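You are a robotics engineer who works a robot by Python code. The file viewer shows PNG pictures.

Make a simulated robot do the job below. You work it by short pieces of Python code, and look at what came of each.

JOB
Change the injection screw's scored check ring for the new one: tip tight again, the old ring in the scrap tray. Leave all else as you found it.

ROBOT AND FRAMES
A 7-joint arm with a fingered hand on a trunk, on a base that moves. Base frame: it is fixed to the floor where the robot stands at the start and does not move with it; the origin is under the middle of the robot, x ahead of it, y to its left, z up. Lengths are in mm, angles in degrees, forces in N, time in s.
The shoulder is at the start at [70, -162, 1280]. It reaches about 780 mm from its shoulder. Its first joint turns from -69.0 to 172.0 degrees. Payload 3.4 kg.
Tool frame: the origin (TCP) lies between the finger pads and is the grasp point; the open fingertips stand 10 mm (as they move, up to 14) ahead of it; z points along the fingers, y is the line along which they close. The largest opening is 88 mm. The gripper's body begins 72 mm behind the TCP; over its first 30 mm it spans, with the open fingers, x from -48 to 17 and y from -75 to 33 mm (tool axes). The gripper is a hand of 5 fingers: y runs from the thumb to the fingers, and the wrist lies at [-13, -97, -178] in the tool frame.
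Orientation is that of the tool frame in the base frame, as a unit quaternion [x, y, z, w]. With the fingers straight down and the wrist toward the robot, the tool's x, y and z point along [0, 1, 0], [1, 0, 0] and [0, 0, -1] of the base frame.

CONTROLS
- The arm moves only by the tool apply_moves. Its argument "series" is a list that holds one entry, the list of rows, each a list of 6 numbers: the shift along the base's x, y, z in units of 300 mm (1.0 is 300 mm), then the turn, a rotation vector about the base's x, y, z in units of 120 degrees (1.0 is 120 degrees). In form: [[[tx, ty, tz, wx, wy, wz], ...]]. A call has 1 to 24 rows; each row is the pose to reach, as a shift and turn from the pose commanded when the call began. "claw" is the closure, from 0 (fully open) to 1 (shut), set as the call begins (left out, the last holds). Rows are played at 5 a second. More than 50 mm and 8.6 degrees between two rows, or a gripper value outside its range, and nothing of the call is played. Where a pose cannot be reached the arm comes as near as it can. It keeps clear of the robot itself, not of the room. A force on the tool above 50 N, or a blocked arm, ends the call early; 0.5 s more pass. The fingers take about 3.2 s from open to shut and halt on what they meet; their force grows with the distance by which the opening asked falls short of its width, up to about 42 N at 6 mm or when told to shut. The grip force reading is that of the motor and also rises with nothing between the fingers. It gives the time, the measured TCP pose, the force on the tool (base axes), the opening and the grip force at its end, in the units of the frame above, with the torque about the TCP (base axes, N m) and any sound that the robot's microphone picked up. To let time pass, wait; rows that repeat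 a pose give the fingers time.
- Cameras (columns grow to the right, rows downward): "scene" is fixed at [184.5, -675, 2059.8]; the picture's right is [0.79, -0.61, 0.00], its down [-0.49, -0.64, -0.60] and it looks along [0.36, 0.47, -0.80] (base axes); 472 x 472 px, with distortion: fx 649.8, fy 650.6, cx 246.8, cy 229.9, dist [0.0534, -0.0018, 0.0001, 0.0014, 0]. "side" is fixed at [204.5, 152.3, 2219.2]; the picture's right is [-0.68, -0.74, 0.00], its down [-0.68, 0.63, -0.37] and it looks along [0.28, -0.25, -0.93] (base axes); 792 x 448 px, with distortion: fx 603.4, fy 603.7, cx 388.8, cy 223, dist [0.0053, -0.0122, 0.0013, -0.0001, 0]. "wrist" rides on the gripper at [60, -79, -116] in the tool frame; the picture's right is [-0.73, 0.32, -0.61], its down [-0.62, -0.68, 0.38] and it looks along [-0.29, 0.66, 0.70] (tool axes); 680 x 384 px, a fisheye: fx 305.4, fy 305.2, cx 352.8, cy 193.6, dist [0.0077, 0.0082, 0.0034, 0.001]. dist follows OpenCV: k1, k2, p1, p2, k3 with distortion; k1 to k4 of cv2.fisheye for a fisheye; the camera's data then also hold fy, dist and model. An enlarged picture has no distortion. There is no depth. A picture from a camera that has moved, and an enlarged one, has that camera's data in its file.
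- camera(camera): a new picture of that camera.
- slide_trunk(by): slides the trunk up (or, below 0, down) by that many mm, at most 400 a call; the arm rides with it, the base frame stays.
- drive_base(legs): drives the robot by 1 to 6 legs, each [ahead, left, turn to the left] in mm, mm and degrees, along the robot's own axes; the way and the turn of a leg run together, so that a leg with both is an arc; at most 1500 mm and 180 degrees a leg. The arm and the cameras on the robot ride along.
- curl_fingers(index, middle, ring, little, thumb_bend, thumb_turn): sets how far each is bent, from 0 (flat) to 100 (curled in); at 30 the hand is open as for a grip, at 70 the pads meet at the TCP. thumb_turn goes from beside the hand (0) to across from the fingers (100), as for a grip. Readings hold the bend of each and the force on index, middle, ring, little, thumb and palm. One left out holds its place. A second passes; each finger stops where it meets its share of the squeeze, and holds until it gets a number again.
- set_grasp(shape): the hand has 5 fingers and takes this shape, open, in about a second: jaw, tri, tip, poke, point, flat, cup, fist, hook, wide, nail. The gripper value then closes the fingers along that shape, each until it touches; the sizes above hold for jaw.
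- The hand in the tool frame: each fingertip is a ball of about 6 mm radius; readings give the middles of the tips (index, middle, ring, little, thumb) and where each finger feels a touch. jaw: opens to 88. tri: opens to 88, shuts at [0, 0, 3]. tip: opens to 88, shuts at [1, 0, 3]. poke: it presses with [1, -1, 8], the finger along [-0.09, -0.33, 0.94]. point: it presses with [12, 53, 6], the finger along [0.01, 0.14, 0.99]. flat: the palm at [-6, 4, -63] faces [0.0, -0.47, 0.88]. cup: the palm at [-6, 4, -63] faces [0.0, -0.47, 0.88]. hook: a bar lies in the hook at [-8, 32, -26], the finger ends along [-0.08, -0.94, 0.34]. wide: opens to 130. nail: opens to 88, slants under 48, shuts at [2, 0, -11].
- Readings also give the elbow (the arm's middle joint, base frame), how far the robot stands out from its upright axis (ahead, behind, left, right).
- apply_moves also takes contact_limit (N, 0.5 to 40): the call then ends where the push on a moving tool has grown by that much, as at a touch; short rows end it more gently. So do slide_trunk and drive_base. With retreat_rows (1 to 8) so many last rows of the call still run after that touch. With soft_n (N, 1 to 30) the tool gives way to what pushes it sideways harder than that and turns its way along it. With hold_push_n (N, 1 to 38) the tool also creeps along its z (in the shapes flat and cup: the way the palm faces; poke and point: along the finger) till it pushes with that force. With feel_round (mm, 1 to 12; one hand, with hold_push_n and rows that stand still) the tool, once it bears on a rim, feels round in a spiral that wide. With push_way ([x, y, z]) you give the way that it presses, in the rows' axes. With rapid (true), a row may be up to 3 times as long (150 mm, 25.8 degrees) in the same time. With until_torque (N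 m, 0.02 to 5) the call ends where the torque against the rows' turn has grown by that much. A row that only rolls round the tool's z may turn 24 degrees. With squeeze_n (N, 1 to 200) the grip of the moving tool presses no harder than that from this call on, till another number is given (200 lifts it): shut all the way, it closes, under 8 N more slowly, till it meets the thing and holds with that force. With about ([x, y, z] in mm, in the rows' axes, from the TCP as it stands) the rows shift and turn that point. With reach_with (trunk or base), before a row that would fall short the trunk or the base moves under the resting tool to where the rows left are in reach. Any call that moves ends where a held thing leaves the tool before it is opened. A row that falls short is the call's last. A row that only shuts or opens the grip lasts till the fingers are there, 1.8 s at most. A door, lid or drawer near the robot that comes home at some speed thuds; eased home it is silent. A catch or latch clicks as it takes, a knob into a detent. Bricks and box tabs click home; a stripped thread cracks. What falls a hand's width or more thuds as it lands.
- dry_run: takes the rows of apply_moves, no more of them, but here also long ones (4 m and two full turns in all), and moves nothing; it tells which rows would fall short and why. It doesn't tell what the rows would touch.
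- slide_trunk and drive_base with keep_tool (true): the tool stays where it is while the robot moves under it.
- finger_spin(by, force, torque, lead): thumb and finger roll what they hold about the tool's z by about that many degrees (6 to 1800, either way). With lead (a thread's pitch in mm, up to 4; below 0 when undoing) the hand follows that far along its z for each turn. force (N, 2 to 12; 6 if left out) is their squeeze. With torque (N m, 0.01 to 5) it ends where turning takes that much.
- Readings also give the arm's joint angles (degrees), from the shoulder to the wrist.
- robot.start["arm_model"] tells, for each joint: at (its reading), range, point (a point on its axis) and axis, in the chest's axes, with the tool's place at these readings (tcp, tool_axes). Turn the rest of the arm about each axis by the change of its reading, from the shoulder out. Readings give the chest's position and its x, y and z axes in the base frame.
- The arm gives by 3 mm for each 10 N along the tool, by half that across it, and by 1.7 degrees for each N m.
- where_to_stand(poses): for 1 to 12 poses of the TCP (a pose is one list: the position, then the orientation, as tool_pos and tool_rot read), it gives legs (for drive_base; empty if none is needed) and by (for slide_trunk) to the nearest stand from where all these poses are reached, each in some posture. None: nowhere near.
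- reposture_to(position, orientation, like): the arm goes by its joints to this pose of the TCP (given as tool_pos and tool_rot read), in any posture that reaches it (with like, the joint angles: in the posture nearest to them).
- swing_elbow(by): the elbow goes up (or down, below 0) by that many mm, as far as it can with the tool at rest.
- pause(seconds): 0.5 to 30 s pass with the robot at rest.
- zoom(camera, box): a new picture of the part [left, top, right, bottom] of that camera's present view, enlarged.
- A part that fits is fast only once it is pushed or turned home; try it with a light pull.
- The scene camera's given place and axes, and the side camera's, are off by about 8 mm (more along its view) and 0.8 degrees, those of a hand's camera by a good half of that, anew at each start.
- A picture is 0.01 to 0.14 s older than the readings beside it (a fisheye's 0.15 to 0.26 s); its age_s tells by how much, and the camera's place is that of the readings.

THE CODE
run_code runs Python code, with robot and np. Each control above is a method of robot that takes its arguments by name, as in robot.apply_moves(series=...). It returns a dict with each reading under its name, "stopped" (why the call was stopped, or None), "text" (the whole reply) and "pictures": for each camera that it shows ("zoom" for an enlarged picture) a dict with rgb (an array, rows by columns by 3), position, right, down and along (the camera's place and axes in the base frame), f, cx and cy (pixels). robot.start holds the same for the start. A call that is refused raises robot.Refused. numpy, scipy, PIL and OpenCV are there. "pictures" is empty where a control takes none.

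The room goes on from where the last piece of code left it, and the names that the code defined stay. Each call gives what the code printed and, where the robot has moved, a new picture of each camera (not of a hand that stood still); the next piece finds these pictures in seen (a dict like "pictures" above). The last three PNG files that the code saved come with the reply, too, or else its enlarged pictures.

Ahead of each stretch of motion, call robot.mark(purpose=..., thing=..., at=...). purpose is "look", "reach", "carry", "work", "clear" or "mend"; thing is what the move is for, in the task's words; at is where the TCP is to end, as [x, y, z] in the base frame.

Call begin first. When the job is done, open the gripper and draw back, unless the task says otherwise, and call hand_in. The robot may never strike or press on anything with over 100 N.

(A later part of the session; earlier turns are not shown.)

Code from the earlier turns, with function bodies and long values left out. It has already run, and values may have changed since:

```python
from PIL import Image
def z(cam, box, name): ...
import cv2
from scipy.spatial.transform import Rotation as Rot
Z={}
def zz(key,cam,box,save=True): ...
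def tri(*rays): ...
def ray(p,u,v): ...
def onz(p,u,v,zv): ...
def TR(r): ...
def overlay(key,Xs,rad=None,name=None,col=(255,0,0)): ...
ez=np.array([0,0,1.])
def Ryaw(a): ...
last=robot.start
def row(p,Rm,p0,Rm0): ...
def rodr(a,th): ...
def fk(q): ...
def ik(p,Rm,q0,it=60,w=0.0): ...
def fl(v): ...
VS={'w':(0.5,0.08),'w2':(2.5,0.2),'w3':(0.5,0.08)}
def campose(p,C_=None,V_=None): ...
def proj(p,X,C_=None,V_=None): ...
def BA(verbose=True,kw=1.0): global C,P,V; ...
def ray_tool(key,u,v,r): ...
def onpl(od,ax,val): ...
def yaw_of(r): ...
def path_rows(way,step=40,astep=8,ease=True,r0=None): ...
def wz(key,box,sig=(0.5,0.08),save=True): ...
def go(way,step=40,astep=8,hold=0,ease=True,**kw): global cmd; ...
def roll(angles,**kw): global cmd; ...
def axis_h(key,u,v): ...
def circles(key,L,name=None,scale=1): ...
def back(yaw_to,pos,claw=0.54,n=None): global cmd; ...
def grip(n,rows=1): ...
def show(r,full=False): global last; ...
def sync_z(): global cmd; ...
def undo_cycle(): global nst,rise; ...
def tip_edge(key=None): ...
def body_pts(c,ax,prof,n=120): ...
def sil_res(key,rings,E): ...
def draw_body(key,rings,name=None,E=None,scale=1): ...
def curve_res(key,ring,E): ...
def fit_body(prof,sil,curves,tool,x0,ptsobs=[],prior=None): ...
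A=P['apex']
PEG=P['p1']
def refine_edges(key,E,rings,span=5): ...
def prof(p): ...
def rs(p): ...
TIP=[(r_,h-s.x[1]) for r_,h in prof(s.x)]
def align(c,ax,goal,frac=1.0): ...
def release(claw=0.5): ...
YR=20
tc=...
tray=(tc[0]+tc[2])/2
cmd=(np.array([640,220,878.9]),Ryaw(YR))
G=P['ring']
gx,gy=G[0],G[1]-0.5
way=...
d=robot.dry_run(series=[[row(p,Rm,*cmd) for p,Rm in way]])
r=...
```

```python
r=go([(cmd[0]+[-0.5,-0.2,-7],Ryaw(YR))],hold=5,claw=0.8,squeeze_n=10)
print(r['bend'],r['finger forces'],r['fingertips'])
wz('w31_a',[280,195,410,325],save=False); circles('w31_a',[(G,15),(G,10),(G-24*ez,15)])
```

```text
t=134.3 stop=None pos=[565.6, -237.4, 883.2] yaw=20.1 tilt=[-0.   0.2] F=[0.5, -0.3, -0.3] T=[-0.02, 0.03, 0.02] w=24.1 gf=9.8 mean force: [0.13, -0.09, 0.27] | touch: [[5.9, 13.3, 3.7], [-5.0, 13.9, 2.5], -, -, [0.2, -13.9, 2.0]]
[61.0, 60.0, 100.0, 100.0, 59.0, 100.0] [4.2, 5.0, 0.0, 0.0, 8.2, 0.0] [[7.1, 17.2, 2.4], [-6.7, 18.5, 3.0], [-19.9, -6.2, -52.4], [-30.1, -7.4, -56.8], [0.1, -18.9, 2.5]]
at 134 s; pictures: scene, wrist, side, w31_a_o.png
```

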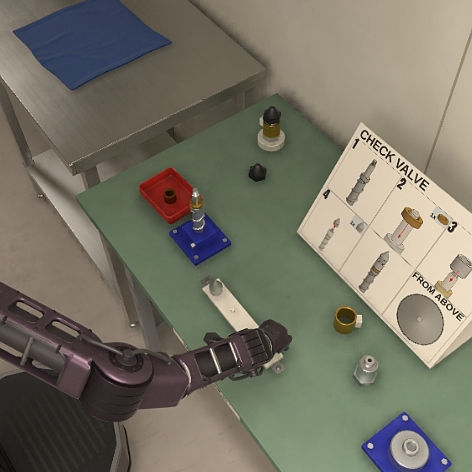

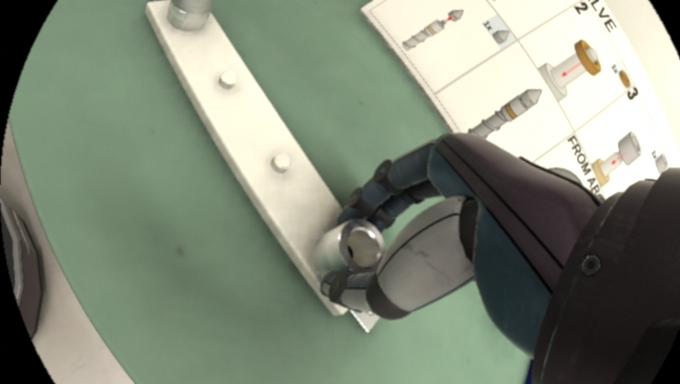

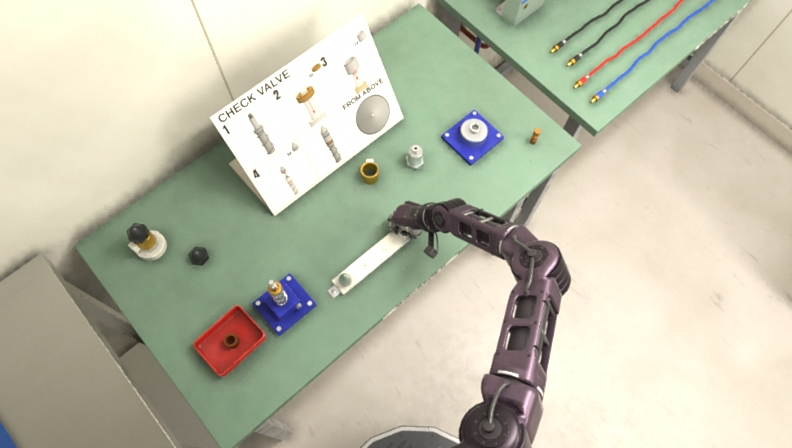

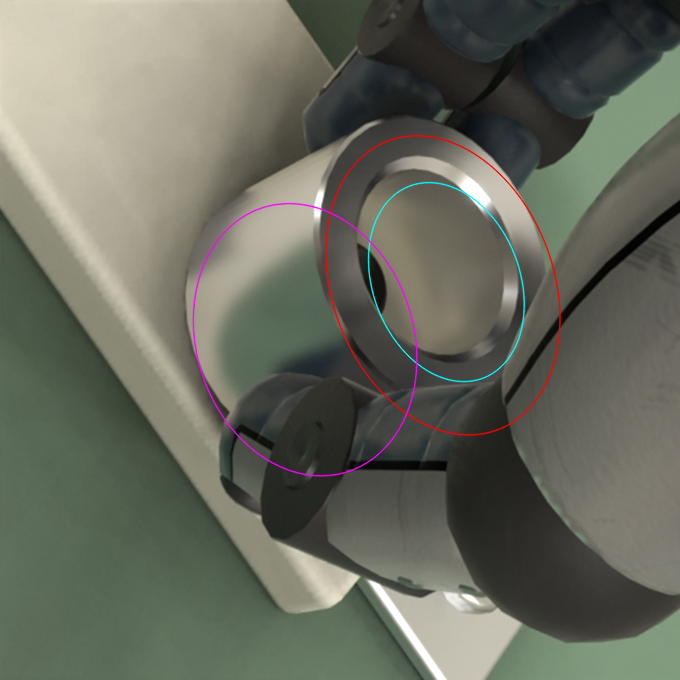

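```python
robot.mark(purpose='carry',thing='new check ring',at=[629,82,1014])
p0_=cmd[0]
way=[(p0_+[0,0,35],Ryaw(YR)),([572,-200,985],Ryaw(YR)),([592,-80,1060],Ryaw(YR)),([618,40,1084],Ryaw(YR)),([627,75,1080],Ryaw(YR)),([628.7,81.3,1066],Ryaw(YR))]
r=go(way,step=28,hold=1)
print(r['bend'],r['finger forces'])
wz('w32_a',[250,195,410,325]); zz('s32','scene',[172,165,222,215])
Image.fromarray(np.concatenate([((Z['w32_a']['rgb'].astype(float)+Z['w28_a']['rgb'])/2).astype(np.uint8),cv2.resize(((Z['s32']['rgb'].astype(float)+Z['s28']['rgb'])/2).astype(np.uint8),(680,680))],1)).save('blend.png')
```

```text
t=138.1 stop=None pos=[629.2, 81.4, 1065.0] yaw=20.1 tilt=[-0.1  0.1] F=[0.3, -0.3, -1.3] T=[0.02, 0.0, 0.01] w=23.9 gf=10.3 touch: [[6.0, 12.8, 2.8], [-4.8, 14.3, 2.9], -, -, [0.3, -14.5, 2.3]]
[61.0, 60.0, 100.0, 100.0, 59.0, 100.0] [4.0, 4.7, 0.0, 0.0, 8.3, 0.1]
at 138 s; pictures: scene, wrist, side, w32_a.png, s32.png, blend.png
```

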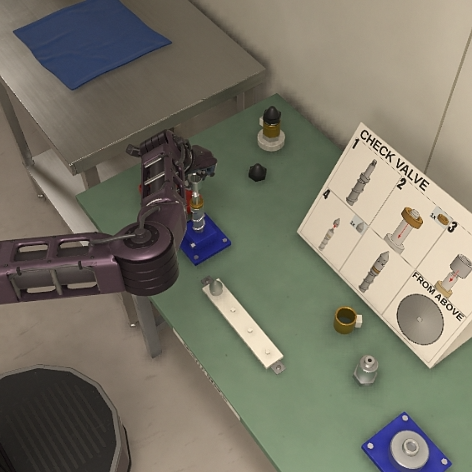

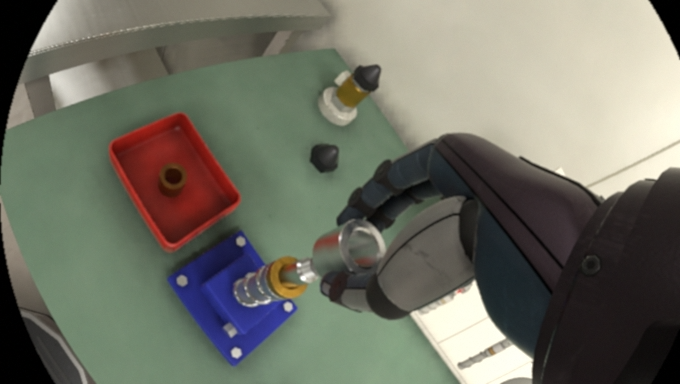

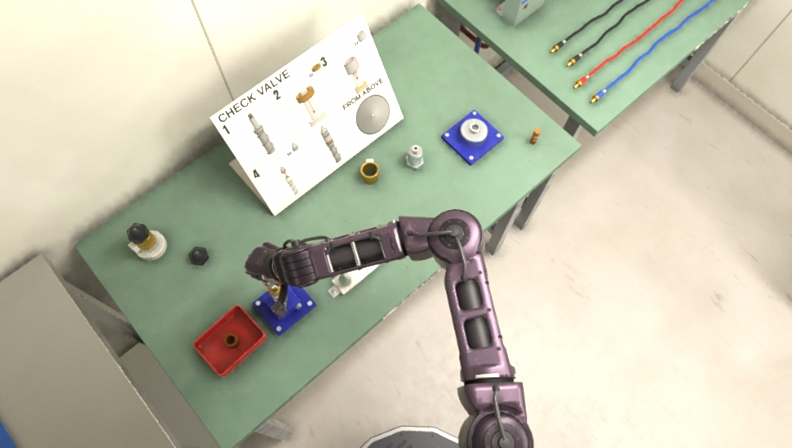

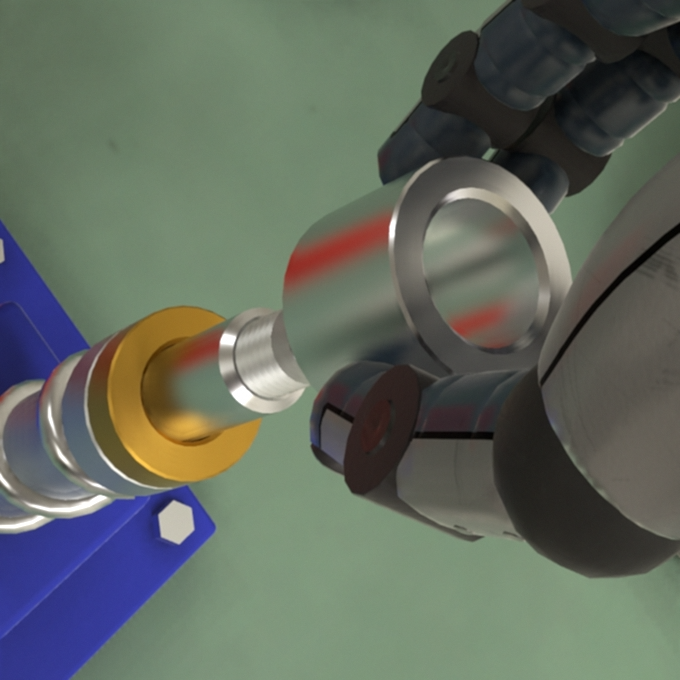

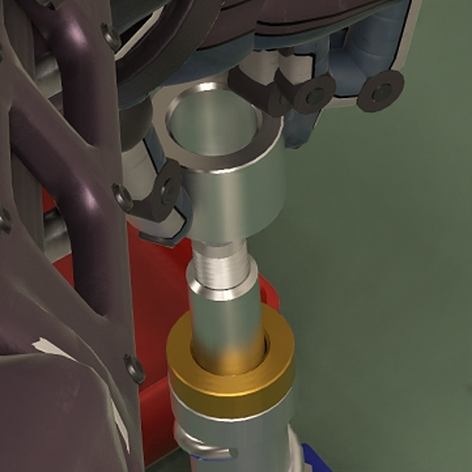

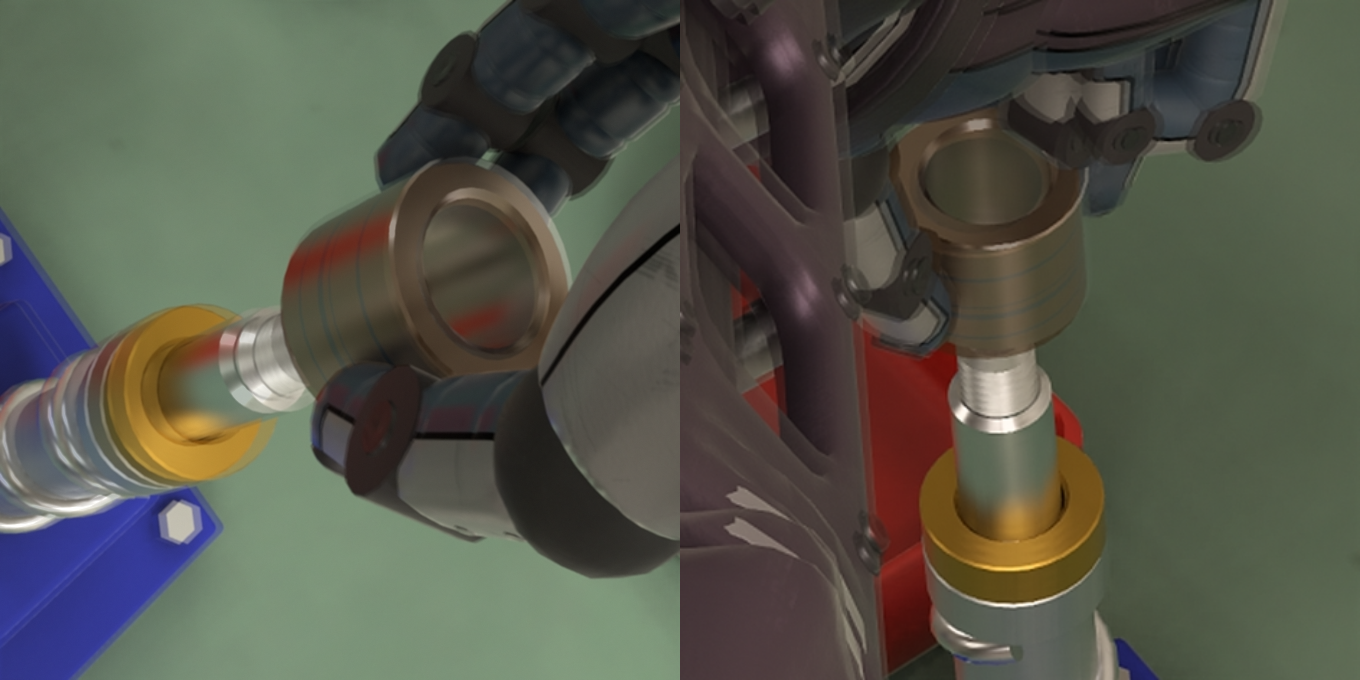

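```python
wz('w32_b',[165,220,315,370])
print({n:proj(Z['w32_b'],P[n]).round(1).tolist() for n in ['b1','b2','b3']})
RING=[(14.6,0),(15,0.5),(15,23.5),(14.6,24),(10.4,24)]
t,R=TR(last); c0=t+R@np.array([0,1,16.5])
draw_body('w32_a',body_pts(c0,ez,RING),scale=2); draw_body('s32',body_pts(c0,ez,RING),scale=2)
```

```text
{'b1': [164.8, 248.6], 'b2': [365.5, 526.4], 'b3': [583.8, 314.5]}
at 138 s; pictures: w32_b.png, w32_a_o.png, s32_o.png
```

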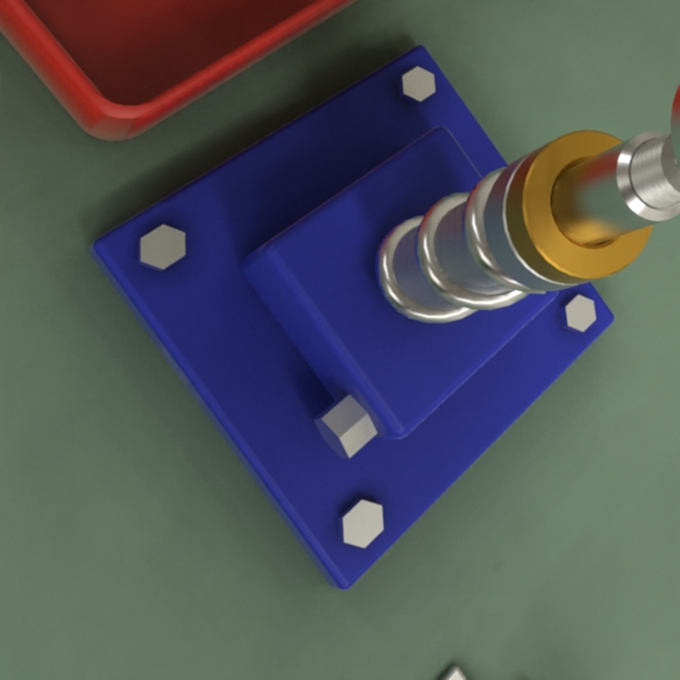

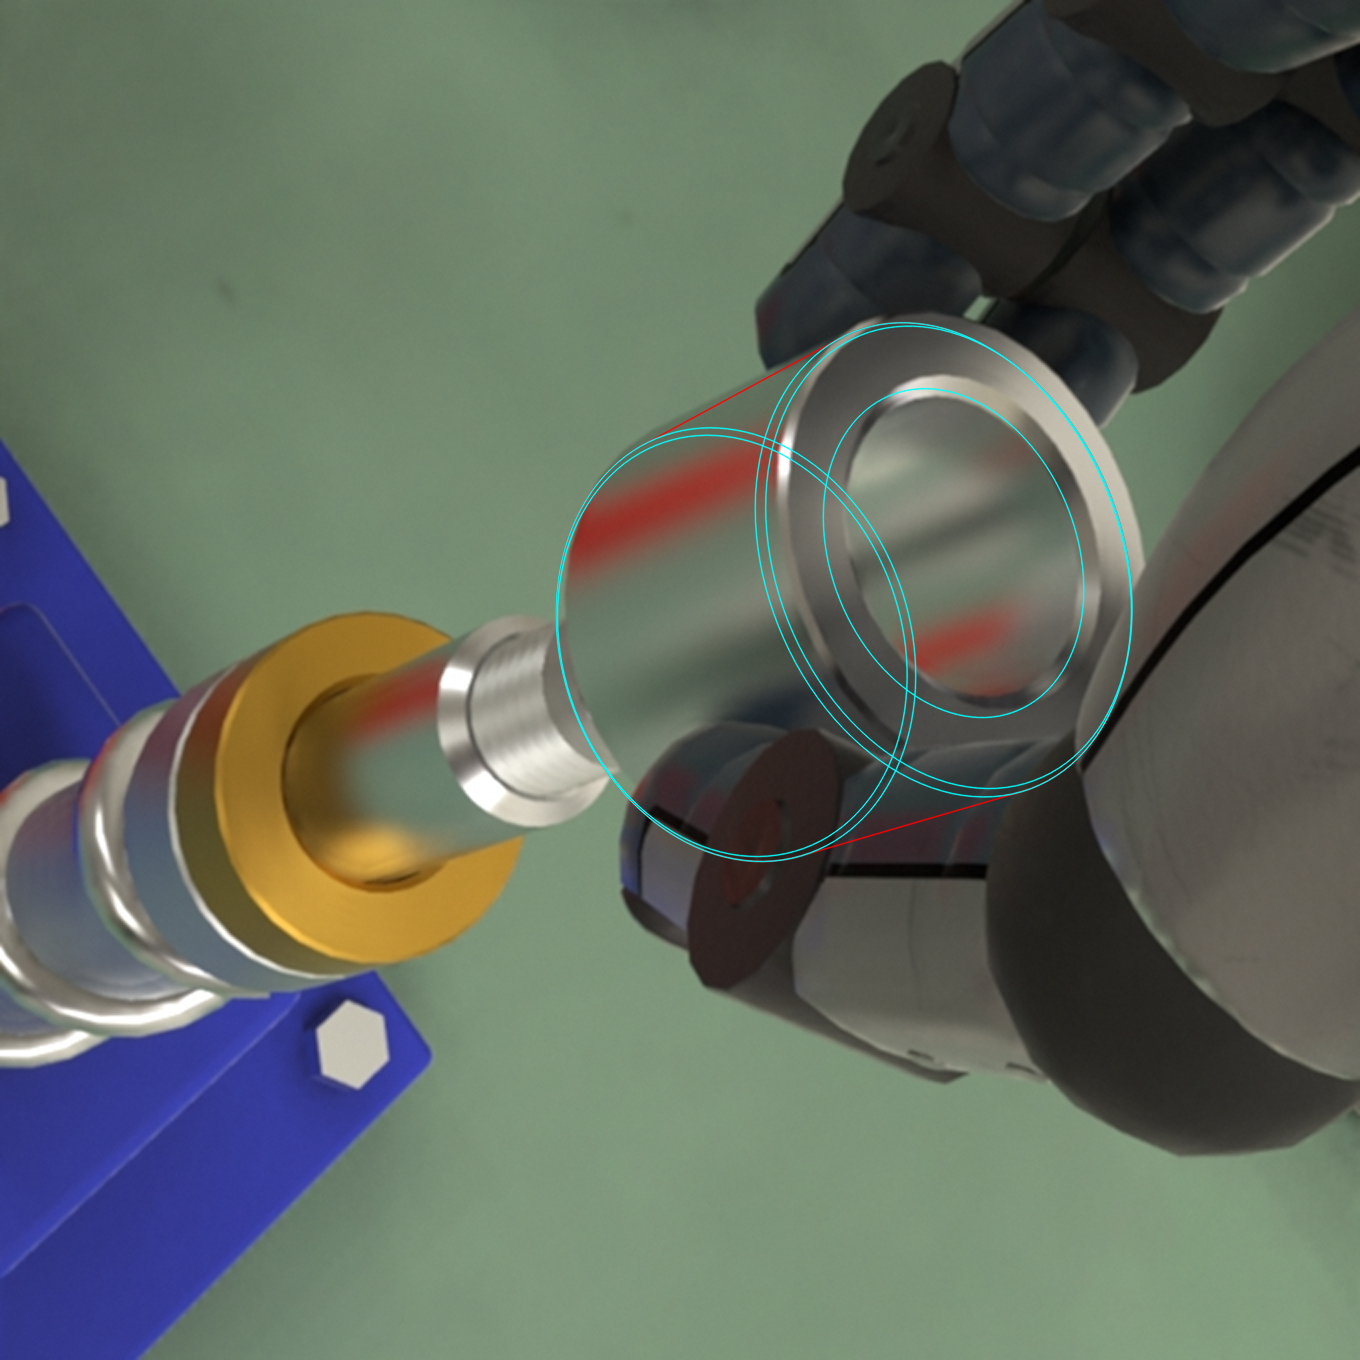

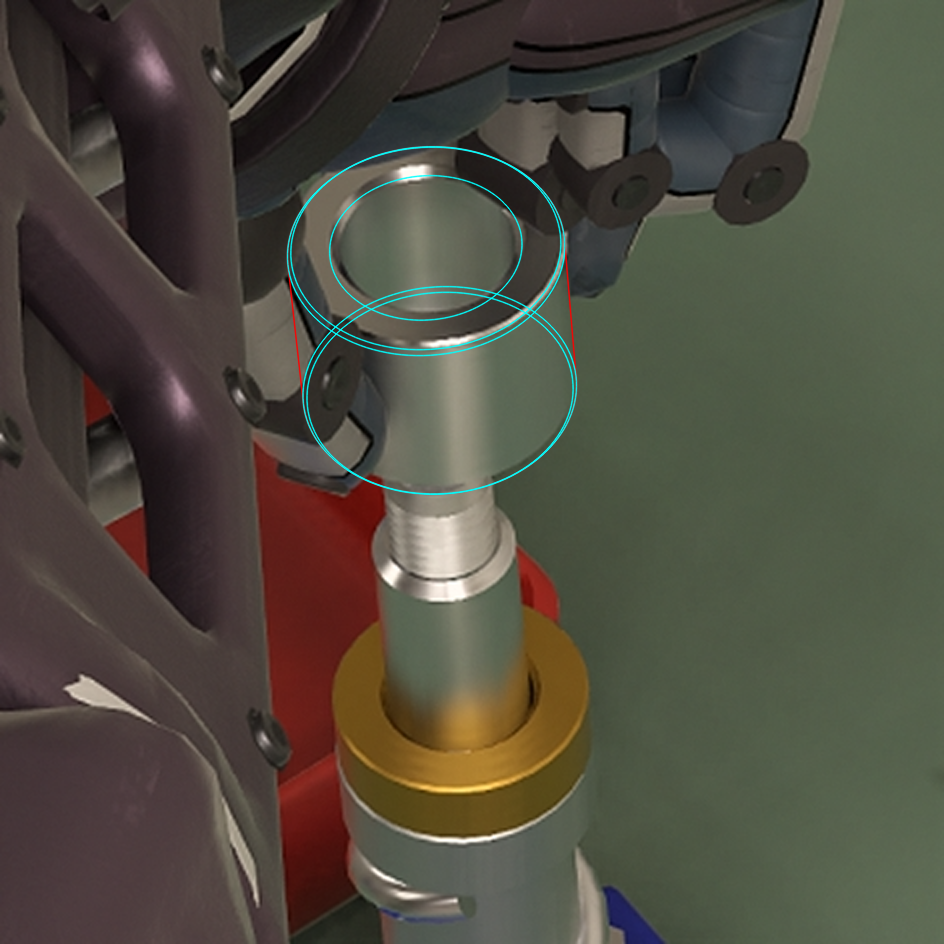

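```python
p0_=cmd[0]+[-1.1,0.1,0]
zs=[-4,-9,-14,-19,-23,-27,-32,-37,-42,-46,-49,-51,-52.5,-54,-55.5]
rows=[[float(v) for v in row(p0_+[0,0,dz],cmd[1],*cmd)] for dz in zs]
r=robot.apply_moves(series=[rows],contact_limit=4); show(r)
cmd=(np.array([p0_[0],p0_[1],r['tool_pos'][2] if r['stopped'] else p0_[2]+zs[-1]]),cmd[1])
wz('w33_a',[280,195,410,325]); zz('s33','scene',[172,175,222,225])
```

```text
t=141.3 stop=None pos=[625.7, 81.6, 1012.3] yaw=20.1 tilt=[-0.   0.2] F=[-1.1, 0.7, 2.4] T=[-0.01, 0.01, 0.0] w=22.8 gf=10.1 touch: [[5.5, 13.2, 3.6], [-5.6, 14.2, 3.6], -, -, [-0.8, -14.2, 2.6]]
at 141 s; pictures: scene, wrist, side, w33_a.png, s33.png
```

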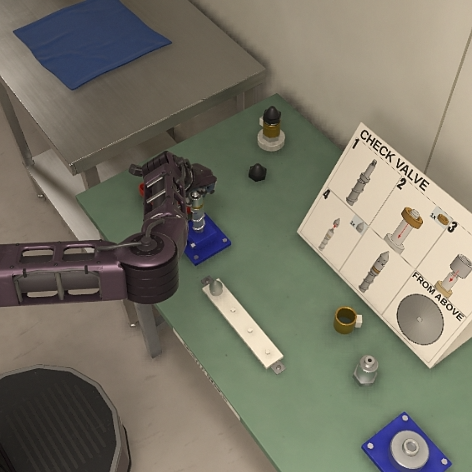

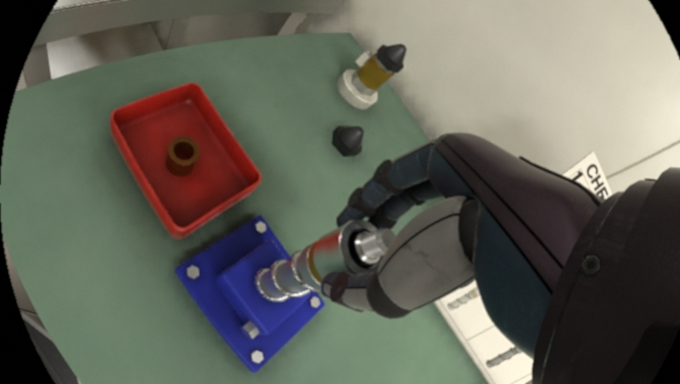

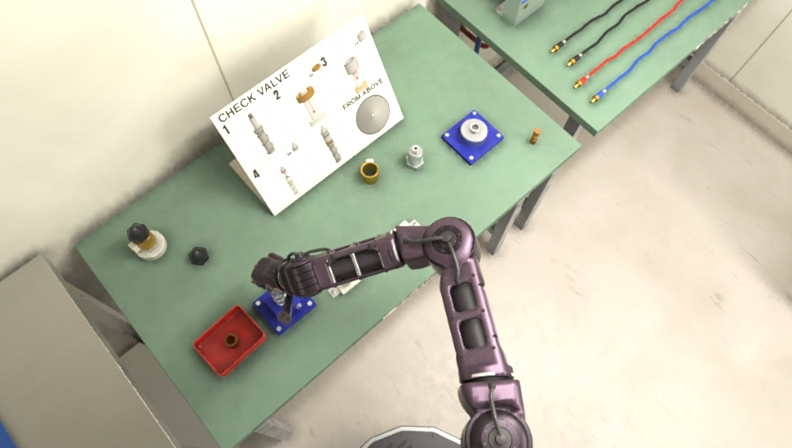

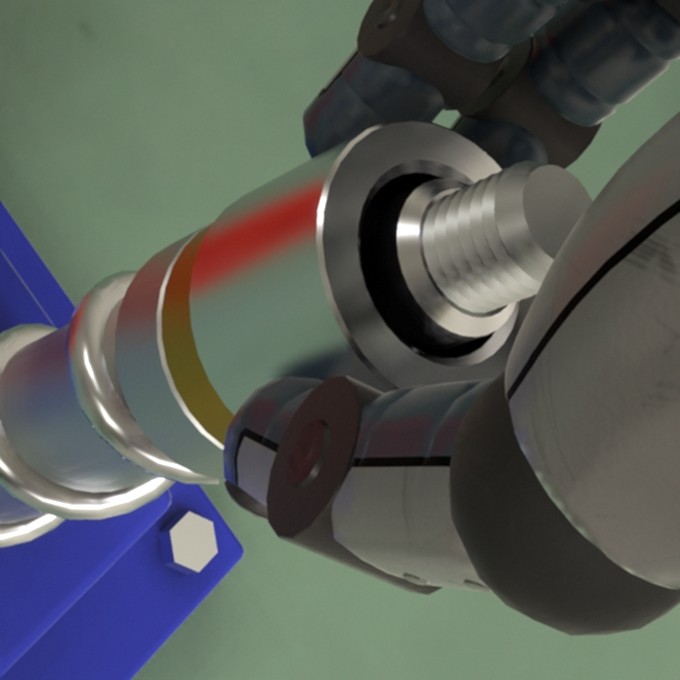

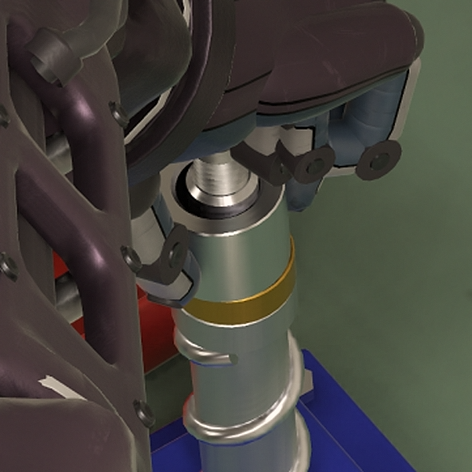

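```python
zz('s34','scene',[200,268,236,304]); zz('d34','side',[327,262,363,298])
for k in ['s34','d34']: print(proj(Z[k],PEG+[0,0,36]))
```

```text
[209.11092859 162.27588849]
[386.68382071 164.9892491 ]
at 141 s; pictures: s34.png, d34.png
```

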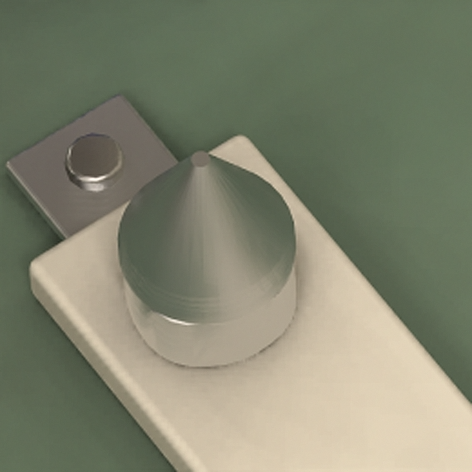

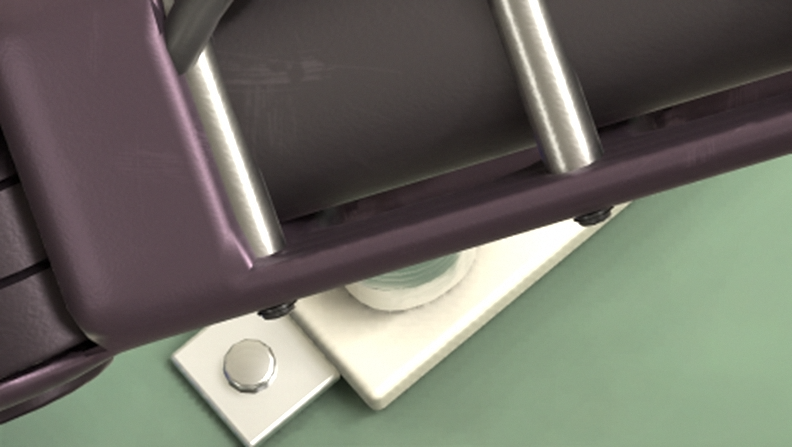

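```python
TA,e=tri(ray(Z['s34'],200.5,158.5),ray(Z['d30'],699,57)); print(TA,e)
robot.mark(purpose='clear',thing='new check ring',at=[628,81,1060])
r=release(0.48)
p0_=cmd[0]; YT=20
robot.mark(purpose='reach',thing='screw tip',at=fl([round(TA[0]),round(TA[1]),881]))
tx,ty=TA[0],TA[1]
way=[(p0_+[0,0,42],Ryaw(YR)),([622,66,1068],Ryaw(YR)),([600,10,1058],Ryaw(YR)),([581,-42,1005],Ryaw(YT)),([tx,ty,940],Ryaw(YT)),([tx,ty,888],Ryaw(YT))]
r=go(way,step=26,hold=1)
wz('w35_a',[270,185,410,325],save=False); draw_body('w35_a',body_pts(TA-41.2*ez,ez,TIP))
zz('s35','scene',[195,260,245,310],False); t,R=TR(last); overlay('s35',(np.array(last['fingertips'])@R.T+t)[[0,1,4]],6)
zz('s35b','scene',[172,175,222,225])
```

```text
[573.92678335 -56.55402983 911.63718073] [0.4, 0.4]
t=142.8 stop=None pos=[625.8, 81.5, 1010.3] yaw=20.1 tilt=[-0.   0.2] F=[0.1, -0.7, -0.2] T=[0.02, -0.04, 0.01] w=45.9 gf=0.1 mean force: [0.06, 0.08, 0.66]
t=146.6 stop=None pos=[573.8, -56.8, 887.2] yaw=20.1 tilt=[-0.   0.2] F=[0.0, -0.1, 0.3] T=[-0.03, 0.01, -0.02] w=45.9 gf=0.1
at 147 s; pictures: scene, wrist, side, w35_a_o.png, s35_o.png, s35b.png
```

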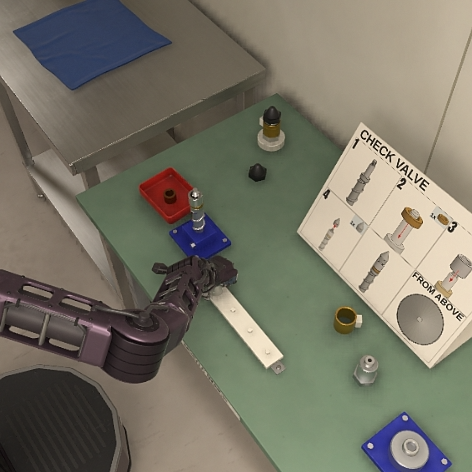

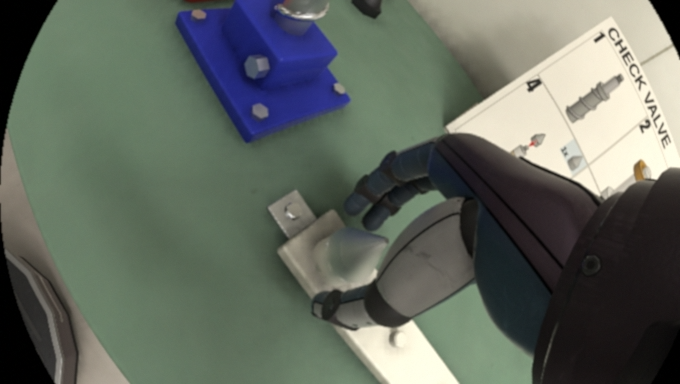

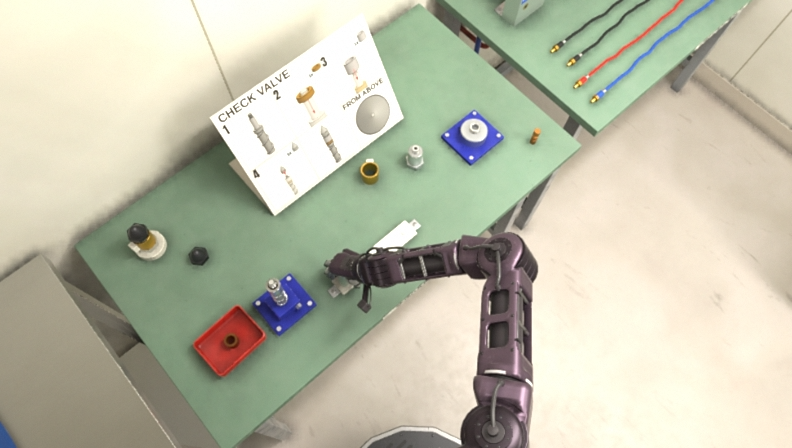

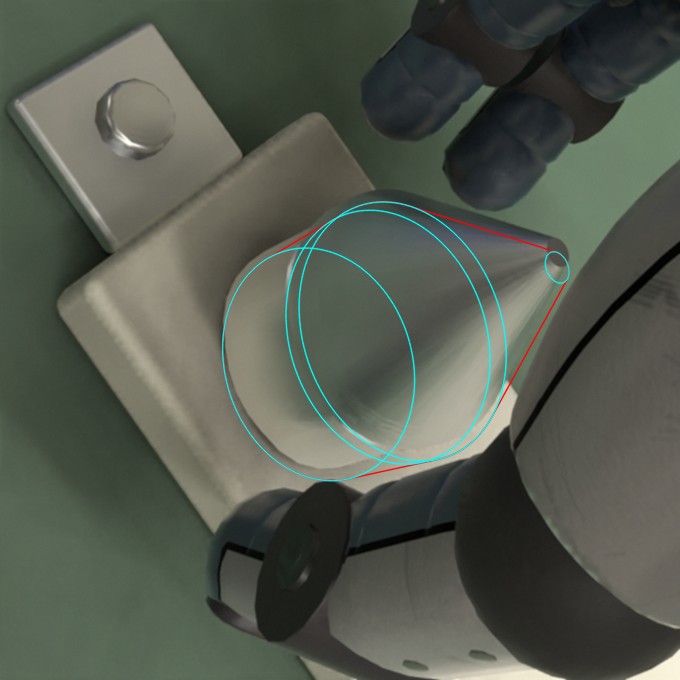

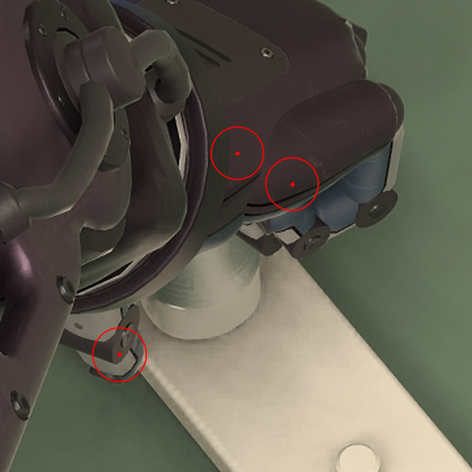

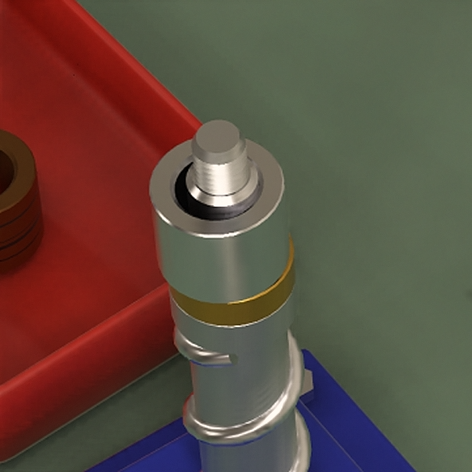

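```python
t,R=TR(last)
a_t=onpl(ray_tool('w35_a',557,251,last),2,-(TA[2]-t[2])); print('apex in tool',a_t.round(2))
print('r1 check',proj(Z['w35_a'],P['r1']))
d=R@np.array([a_t[0]-0.4,a_t[1]-0.8,0]); print(d)
r=go([(cmd[0]+[d[0],d[1],-6],Ryaw(YT))],hold=5,claw=0.8,squeeze_n=10)
print(r['bend'],r['finger forces'],r['fingertips'])
wz('w36_a',[270,185,410,325]); zz('s36','scene',[200,268,236,304])
```

```text
apex in tool [  0.76   1.89 -24.44]
r1 check [135.07536675 119.08170922]
[0.89837411 0.71285692 0.0015411 ]
t=148.2 stop=None pos=[573.8, -54.4, 881.6] yaw=20.1 tilt=[-0.   0.2] F=[0.8, -1.0, 0.3] T=[0.01, -0.02, 0.0] w=21.8 gf=6.8 mean force: [-0.32, -0.07, 0.06] | touch: [[3.8, 12.5, 3.1], [-5.7, 12.8, 2.8], -, -, [0.8, -14.4, 3.0]]
[61.0, 60.0, 100.0, 100.0, 59.0, 100.0] [3.0, 4.2, 0.0, 0.0, 6.2, 0.1] [[6.4, 16.0, 2.5], [-6.9, 17.1, 3.3], [-20.2, -6.8, -53.1], [-29.9, -6.9, -58.1], [0.0, -18.8, 3.0]]
at 148 s; pictures: scene, wrist, side, w36_a.png, s36.png
```

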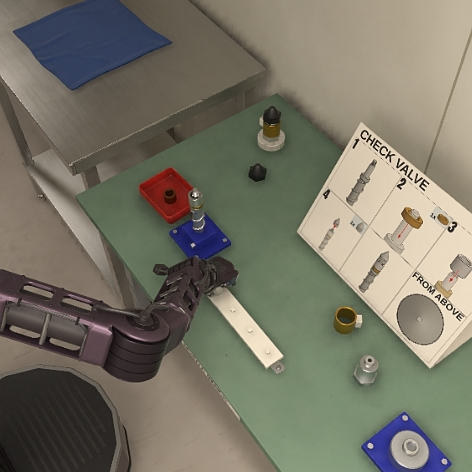

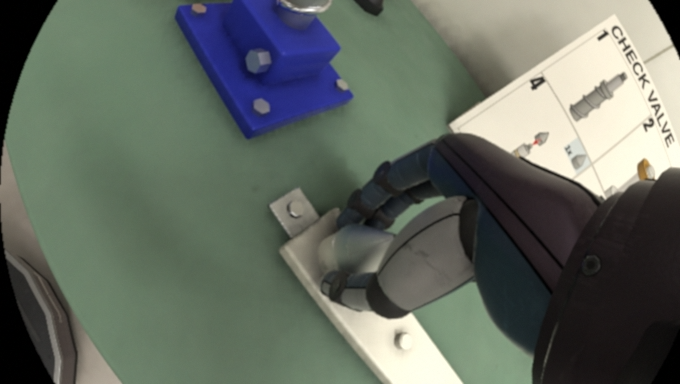

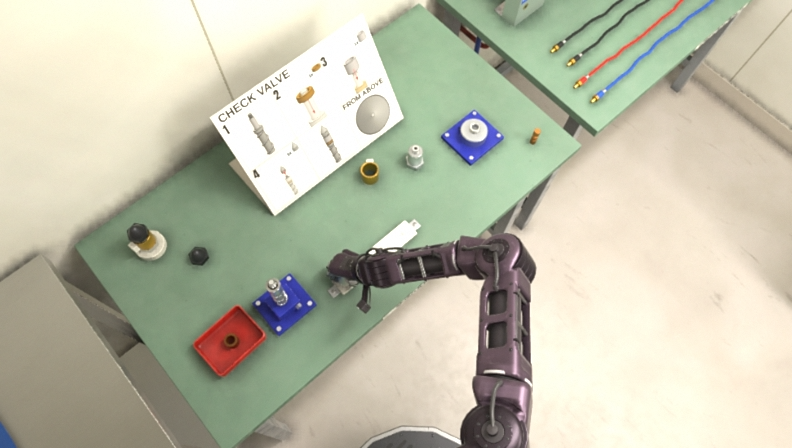

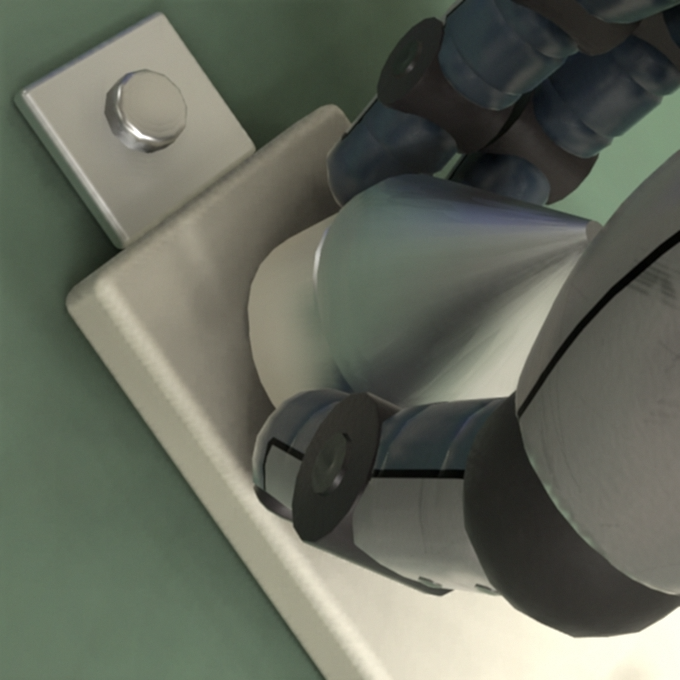

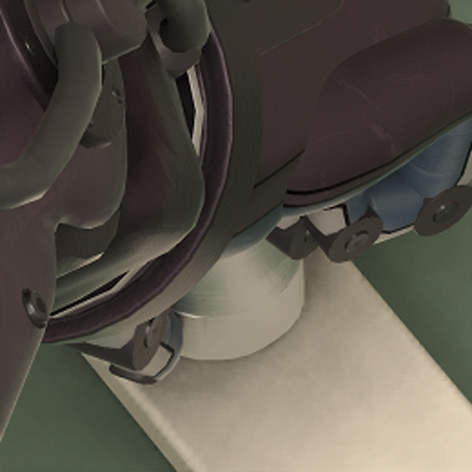

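```python
robot.mark(purpose='carry',thing='screw tip',at=[629,82,1044])
p0_=cmd[0]
first=[[float(v) for v in row(p0_+[0,0,dz],cmd[1],*cmd)] for dz in (2,7,16)]
start={'tool_pos':p0_+[0,0,16],'tool_rot':Rot.from_matrix(cmd[1]).as_quat()}
way=[(p0_+[0,0,50],Ryaw(YT)),([582,-42,1005],Ryaw(22)),([600,10,1062],Ryaw(24)),([620,60,1076],Ryaw(25)),([628,79,1071],Ryaw(25)),([629.0,81.2,1058],Ryaw(25))]
rest=path_rows(way,step=26,r0=start)
for rw in rest: rw[2]+=16/300
rows=first+rest+[rest[-1]]*2; print(len(rows))
r=robot.apply_moves(series=[rows]); show(r); cmd=(np.array(way[-1][0],float),way[-1][1])
print(r['bend'],r['finger forces'])
wz('w37_a',[270,185,410,325]); zz('s37','scene',[175,165,215,205]); wz('w37_b',[165,220,315,370])
print({n:proj(Z['w37_b'],P[n]).round(1).tolist() for n in ['b1','b2','b3']})
```

```text
17
t=151.9 stop=None pos=[630.7, 81.9, 1058.3] yaw=24.9 tilt=[-0.1  0.1] F=[0.0, 0.4, -1.4] T=[-0.01, 0.03, -0.02] w=21.6 gf=9.6 mean force: [0.3, 0.18, -1.29] | touch: [[5.1, 12.2, 2.9], [-7.4, 14.0, 2.1], -, -, [-1.0, -14.2, 3.5]]
[62.0, 60.0, 100.0, 100.0, 60.0, 100.0] [3.4, 5.4, 0.0, 0.0, 8.7, 0.1]
{'b1': [165.8, 229.5], 'b2': [342.4, 537.0], 'b3': [584.0, 335.0]}
at 152 s; pictures: scene, wrist, side, w37_a.png, s37.png, w37_b.png
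```

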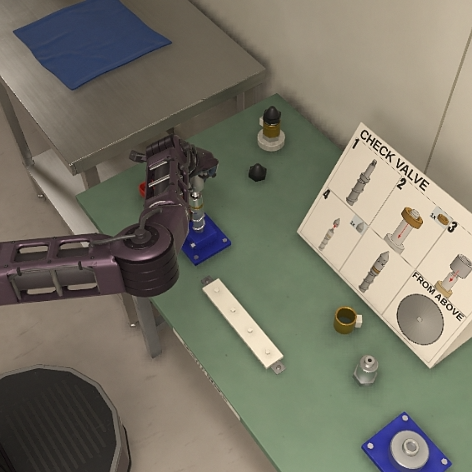

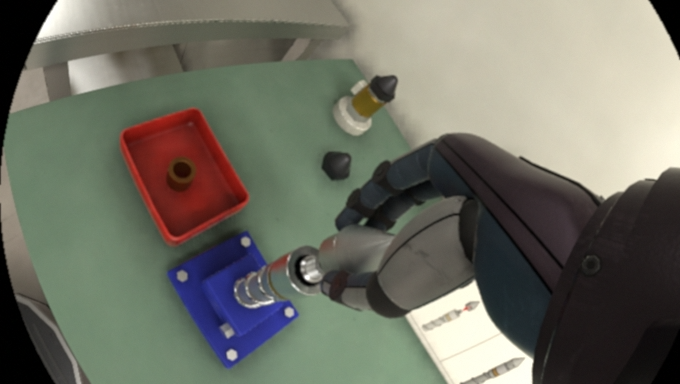

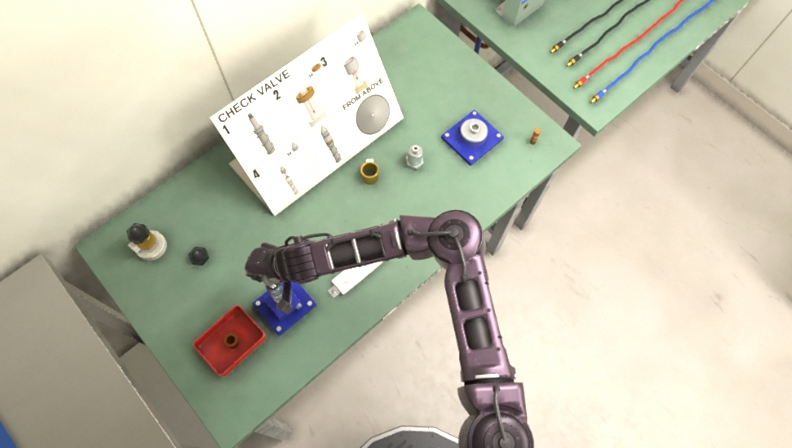

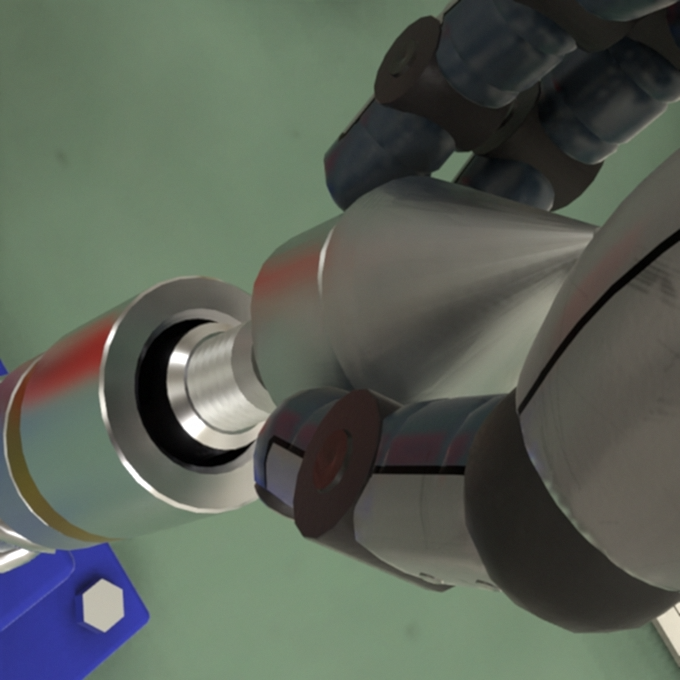

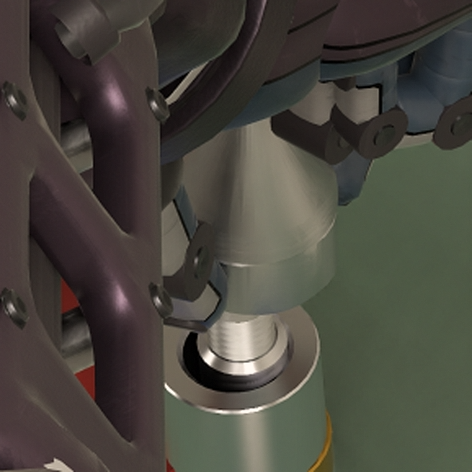

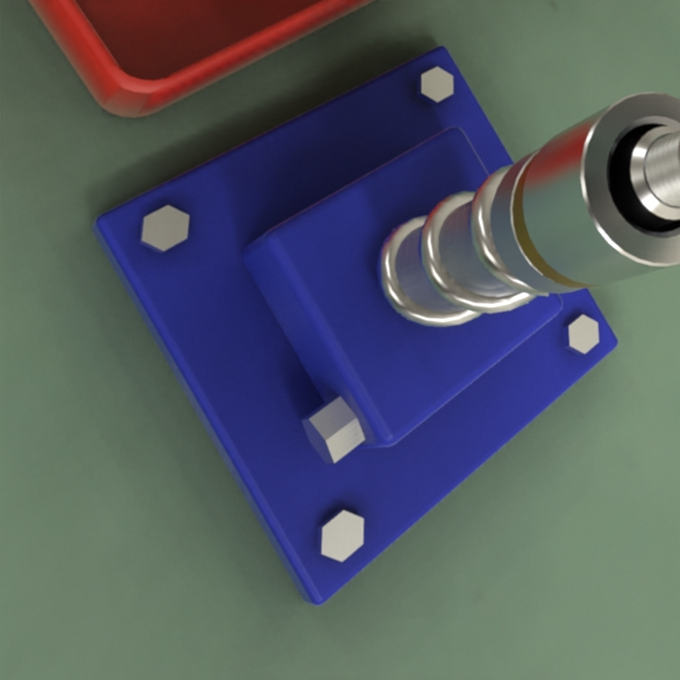

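```python
for k in list(VS):
    if k not in ('w','w2','w3','w4','w5','w7','w20','w23'): del VS[k]
t,R=TR(last); rg=body_pts(t+R@np.array([0,1,11.]),ez,TIP)
E1=[(272,400),(258,365),(251,320),(254,285),(268,258),(295,237),(325,221),(365,192),(400,177),(440,178),(490,193),(540,209),(585,223)]
E2=[(331,235),(323,258),(320,285),(322,315)]
E5=[(240,314),(270,313),(300,305),(322,290),(334,265),(336,215),(335,190)]
E6=[(235,265),(275,263),(305,252),(325,236)]
E1r=refine_edges('w37_a',E1,rg,3); E5r=refine_edges('s37',E5,rg,3)
x,(c,ax)=fit_body(TIP,[('w37_a',E1r,0.6),('s37',E5r,0.6)],[('w37_a',1,E2,0.3),('s37',1,E6,0.3)],TR(last),[0,1,11,0,0],prior=np.array([5,5,5,20,20]))
print('bottom centre',c.round(1),'axis',ax.round(3),'to axis',(A-c).round(1))
draw_body('w37_a',body_pts(c,ax,TIP),E=E1r+E2); draw_body('s37',body_pts(c,ax,TIP),E=E5r+E6,scale=2)
circles('w37_a',[(A-27.5*ez,5),(A-42*ez,6.5),(A-43.5*ez,8)],name='shaft.png')
```

```text
fit [-2.13  1.91 12.85 -1.51  1.16] sd [0.13 0.2  0.19 0.62 0.53] rms 1.08
bottom centre [ 633.3   80.8 1045.4] axis [ 0.031 -0.016  0.999] to axis [-4.   1.5 20.6]
at 152 s; pictures: w37_a_o.png, s37_o.png, shaft.png
```

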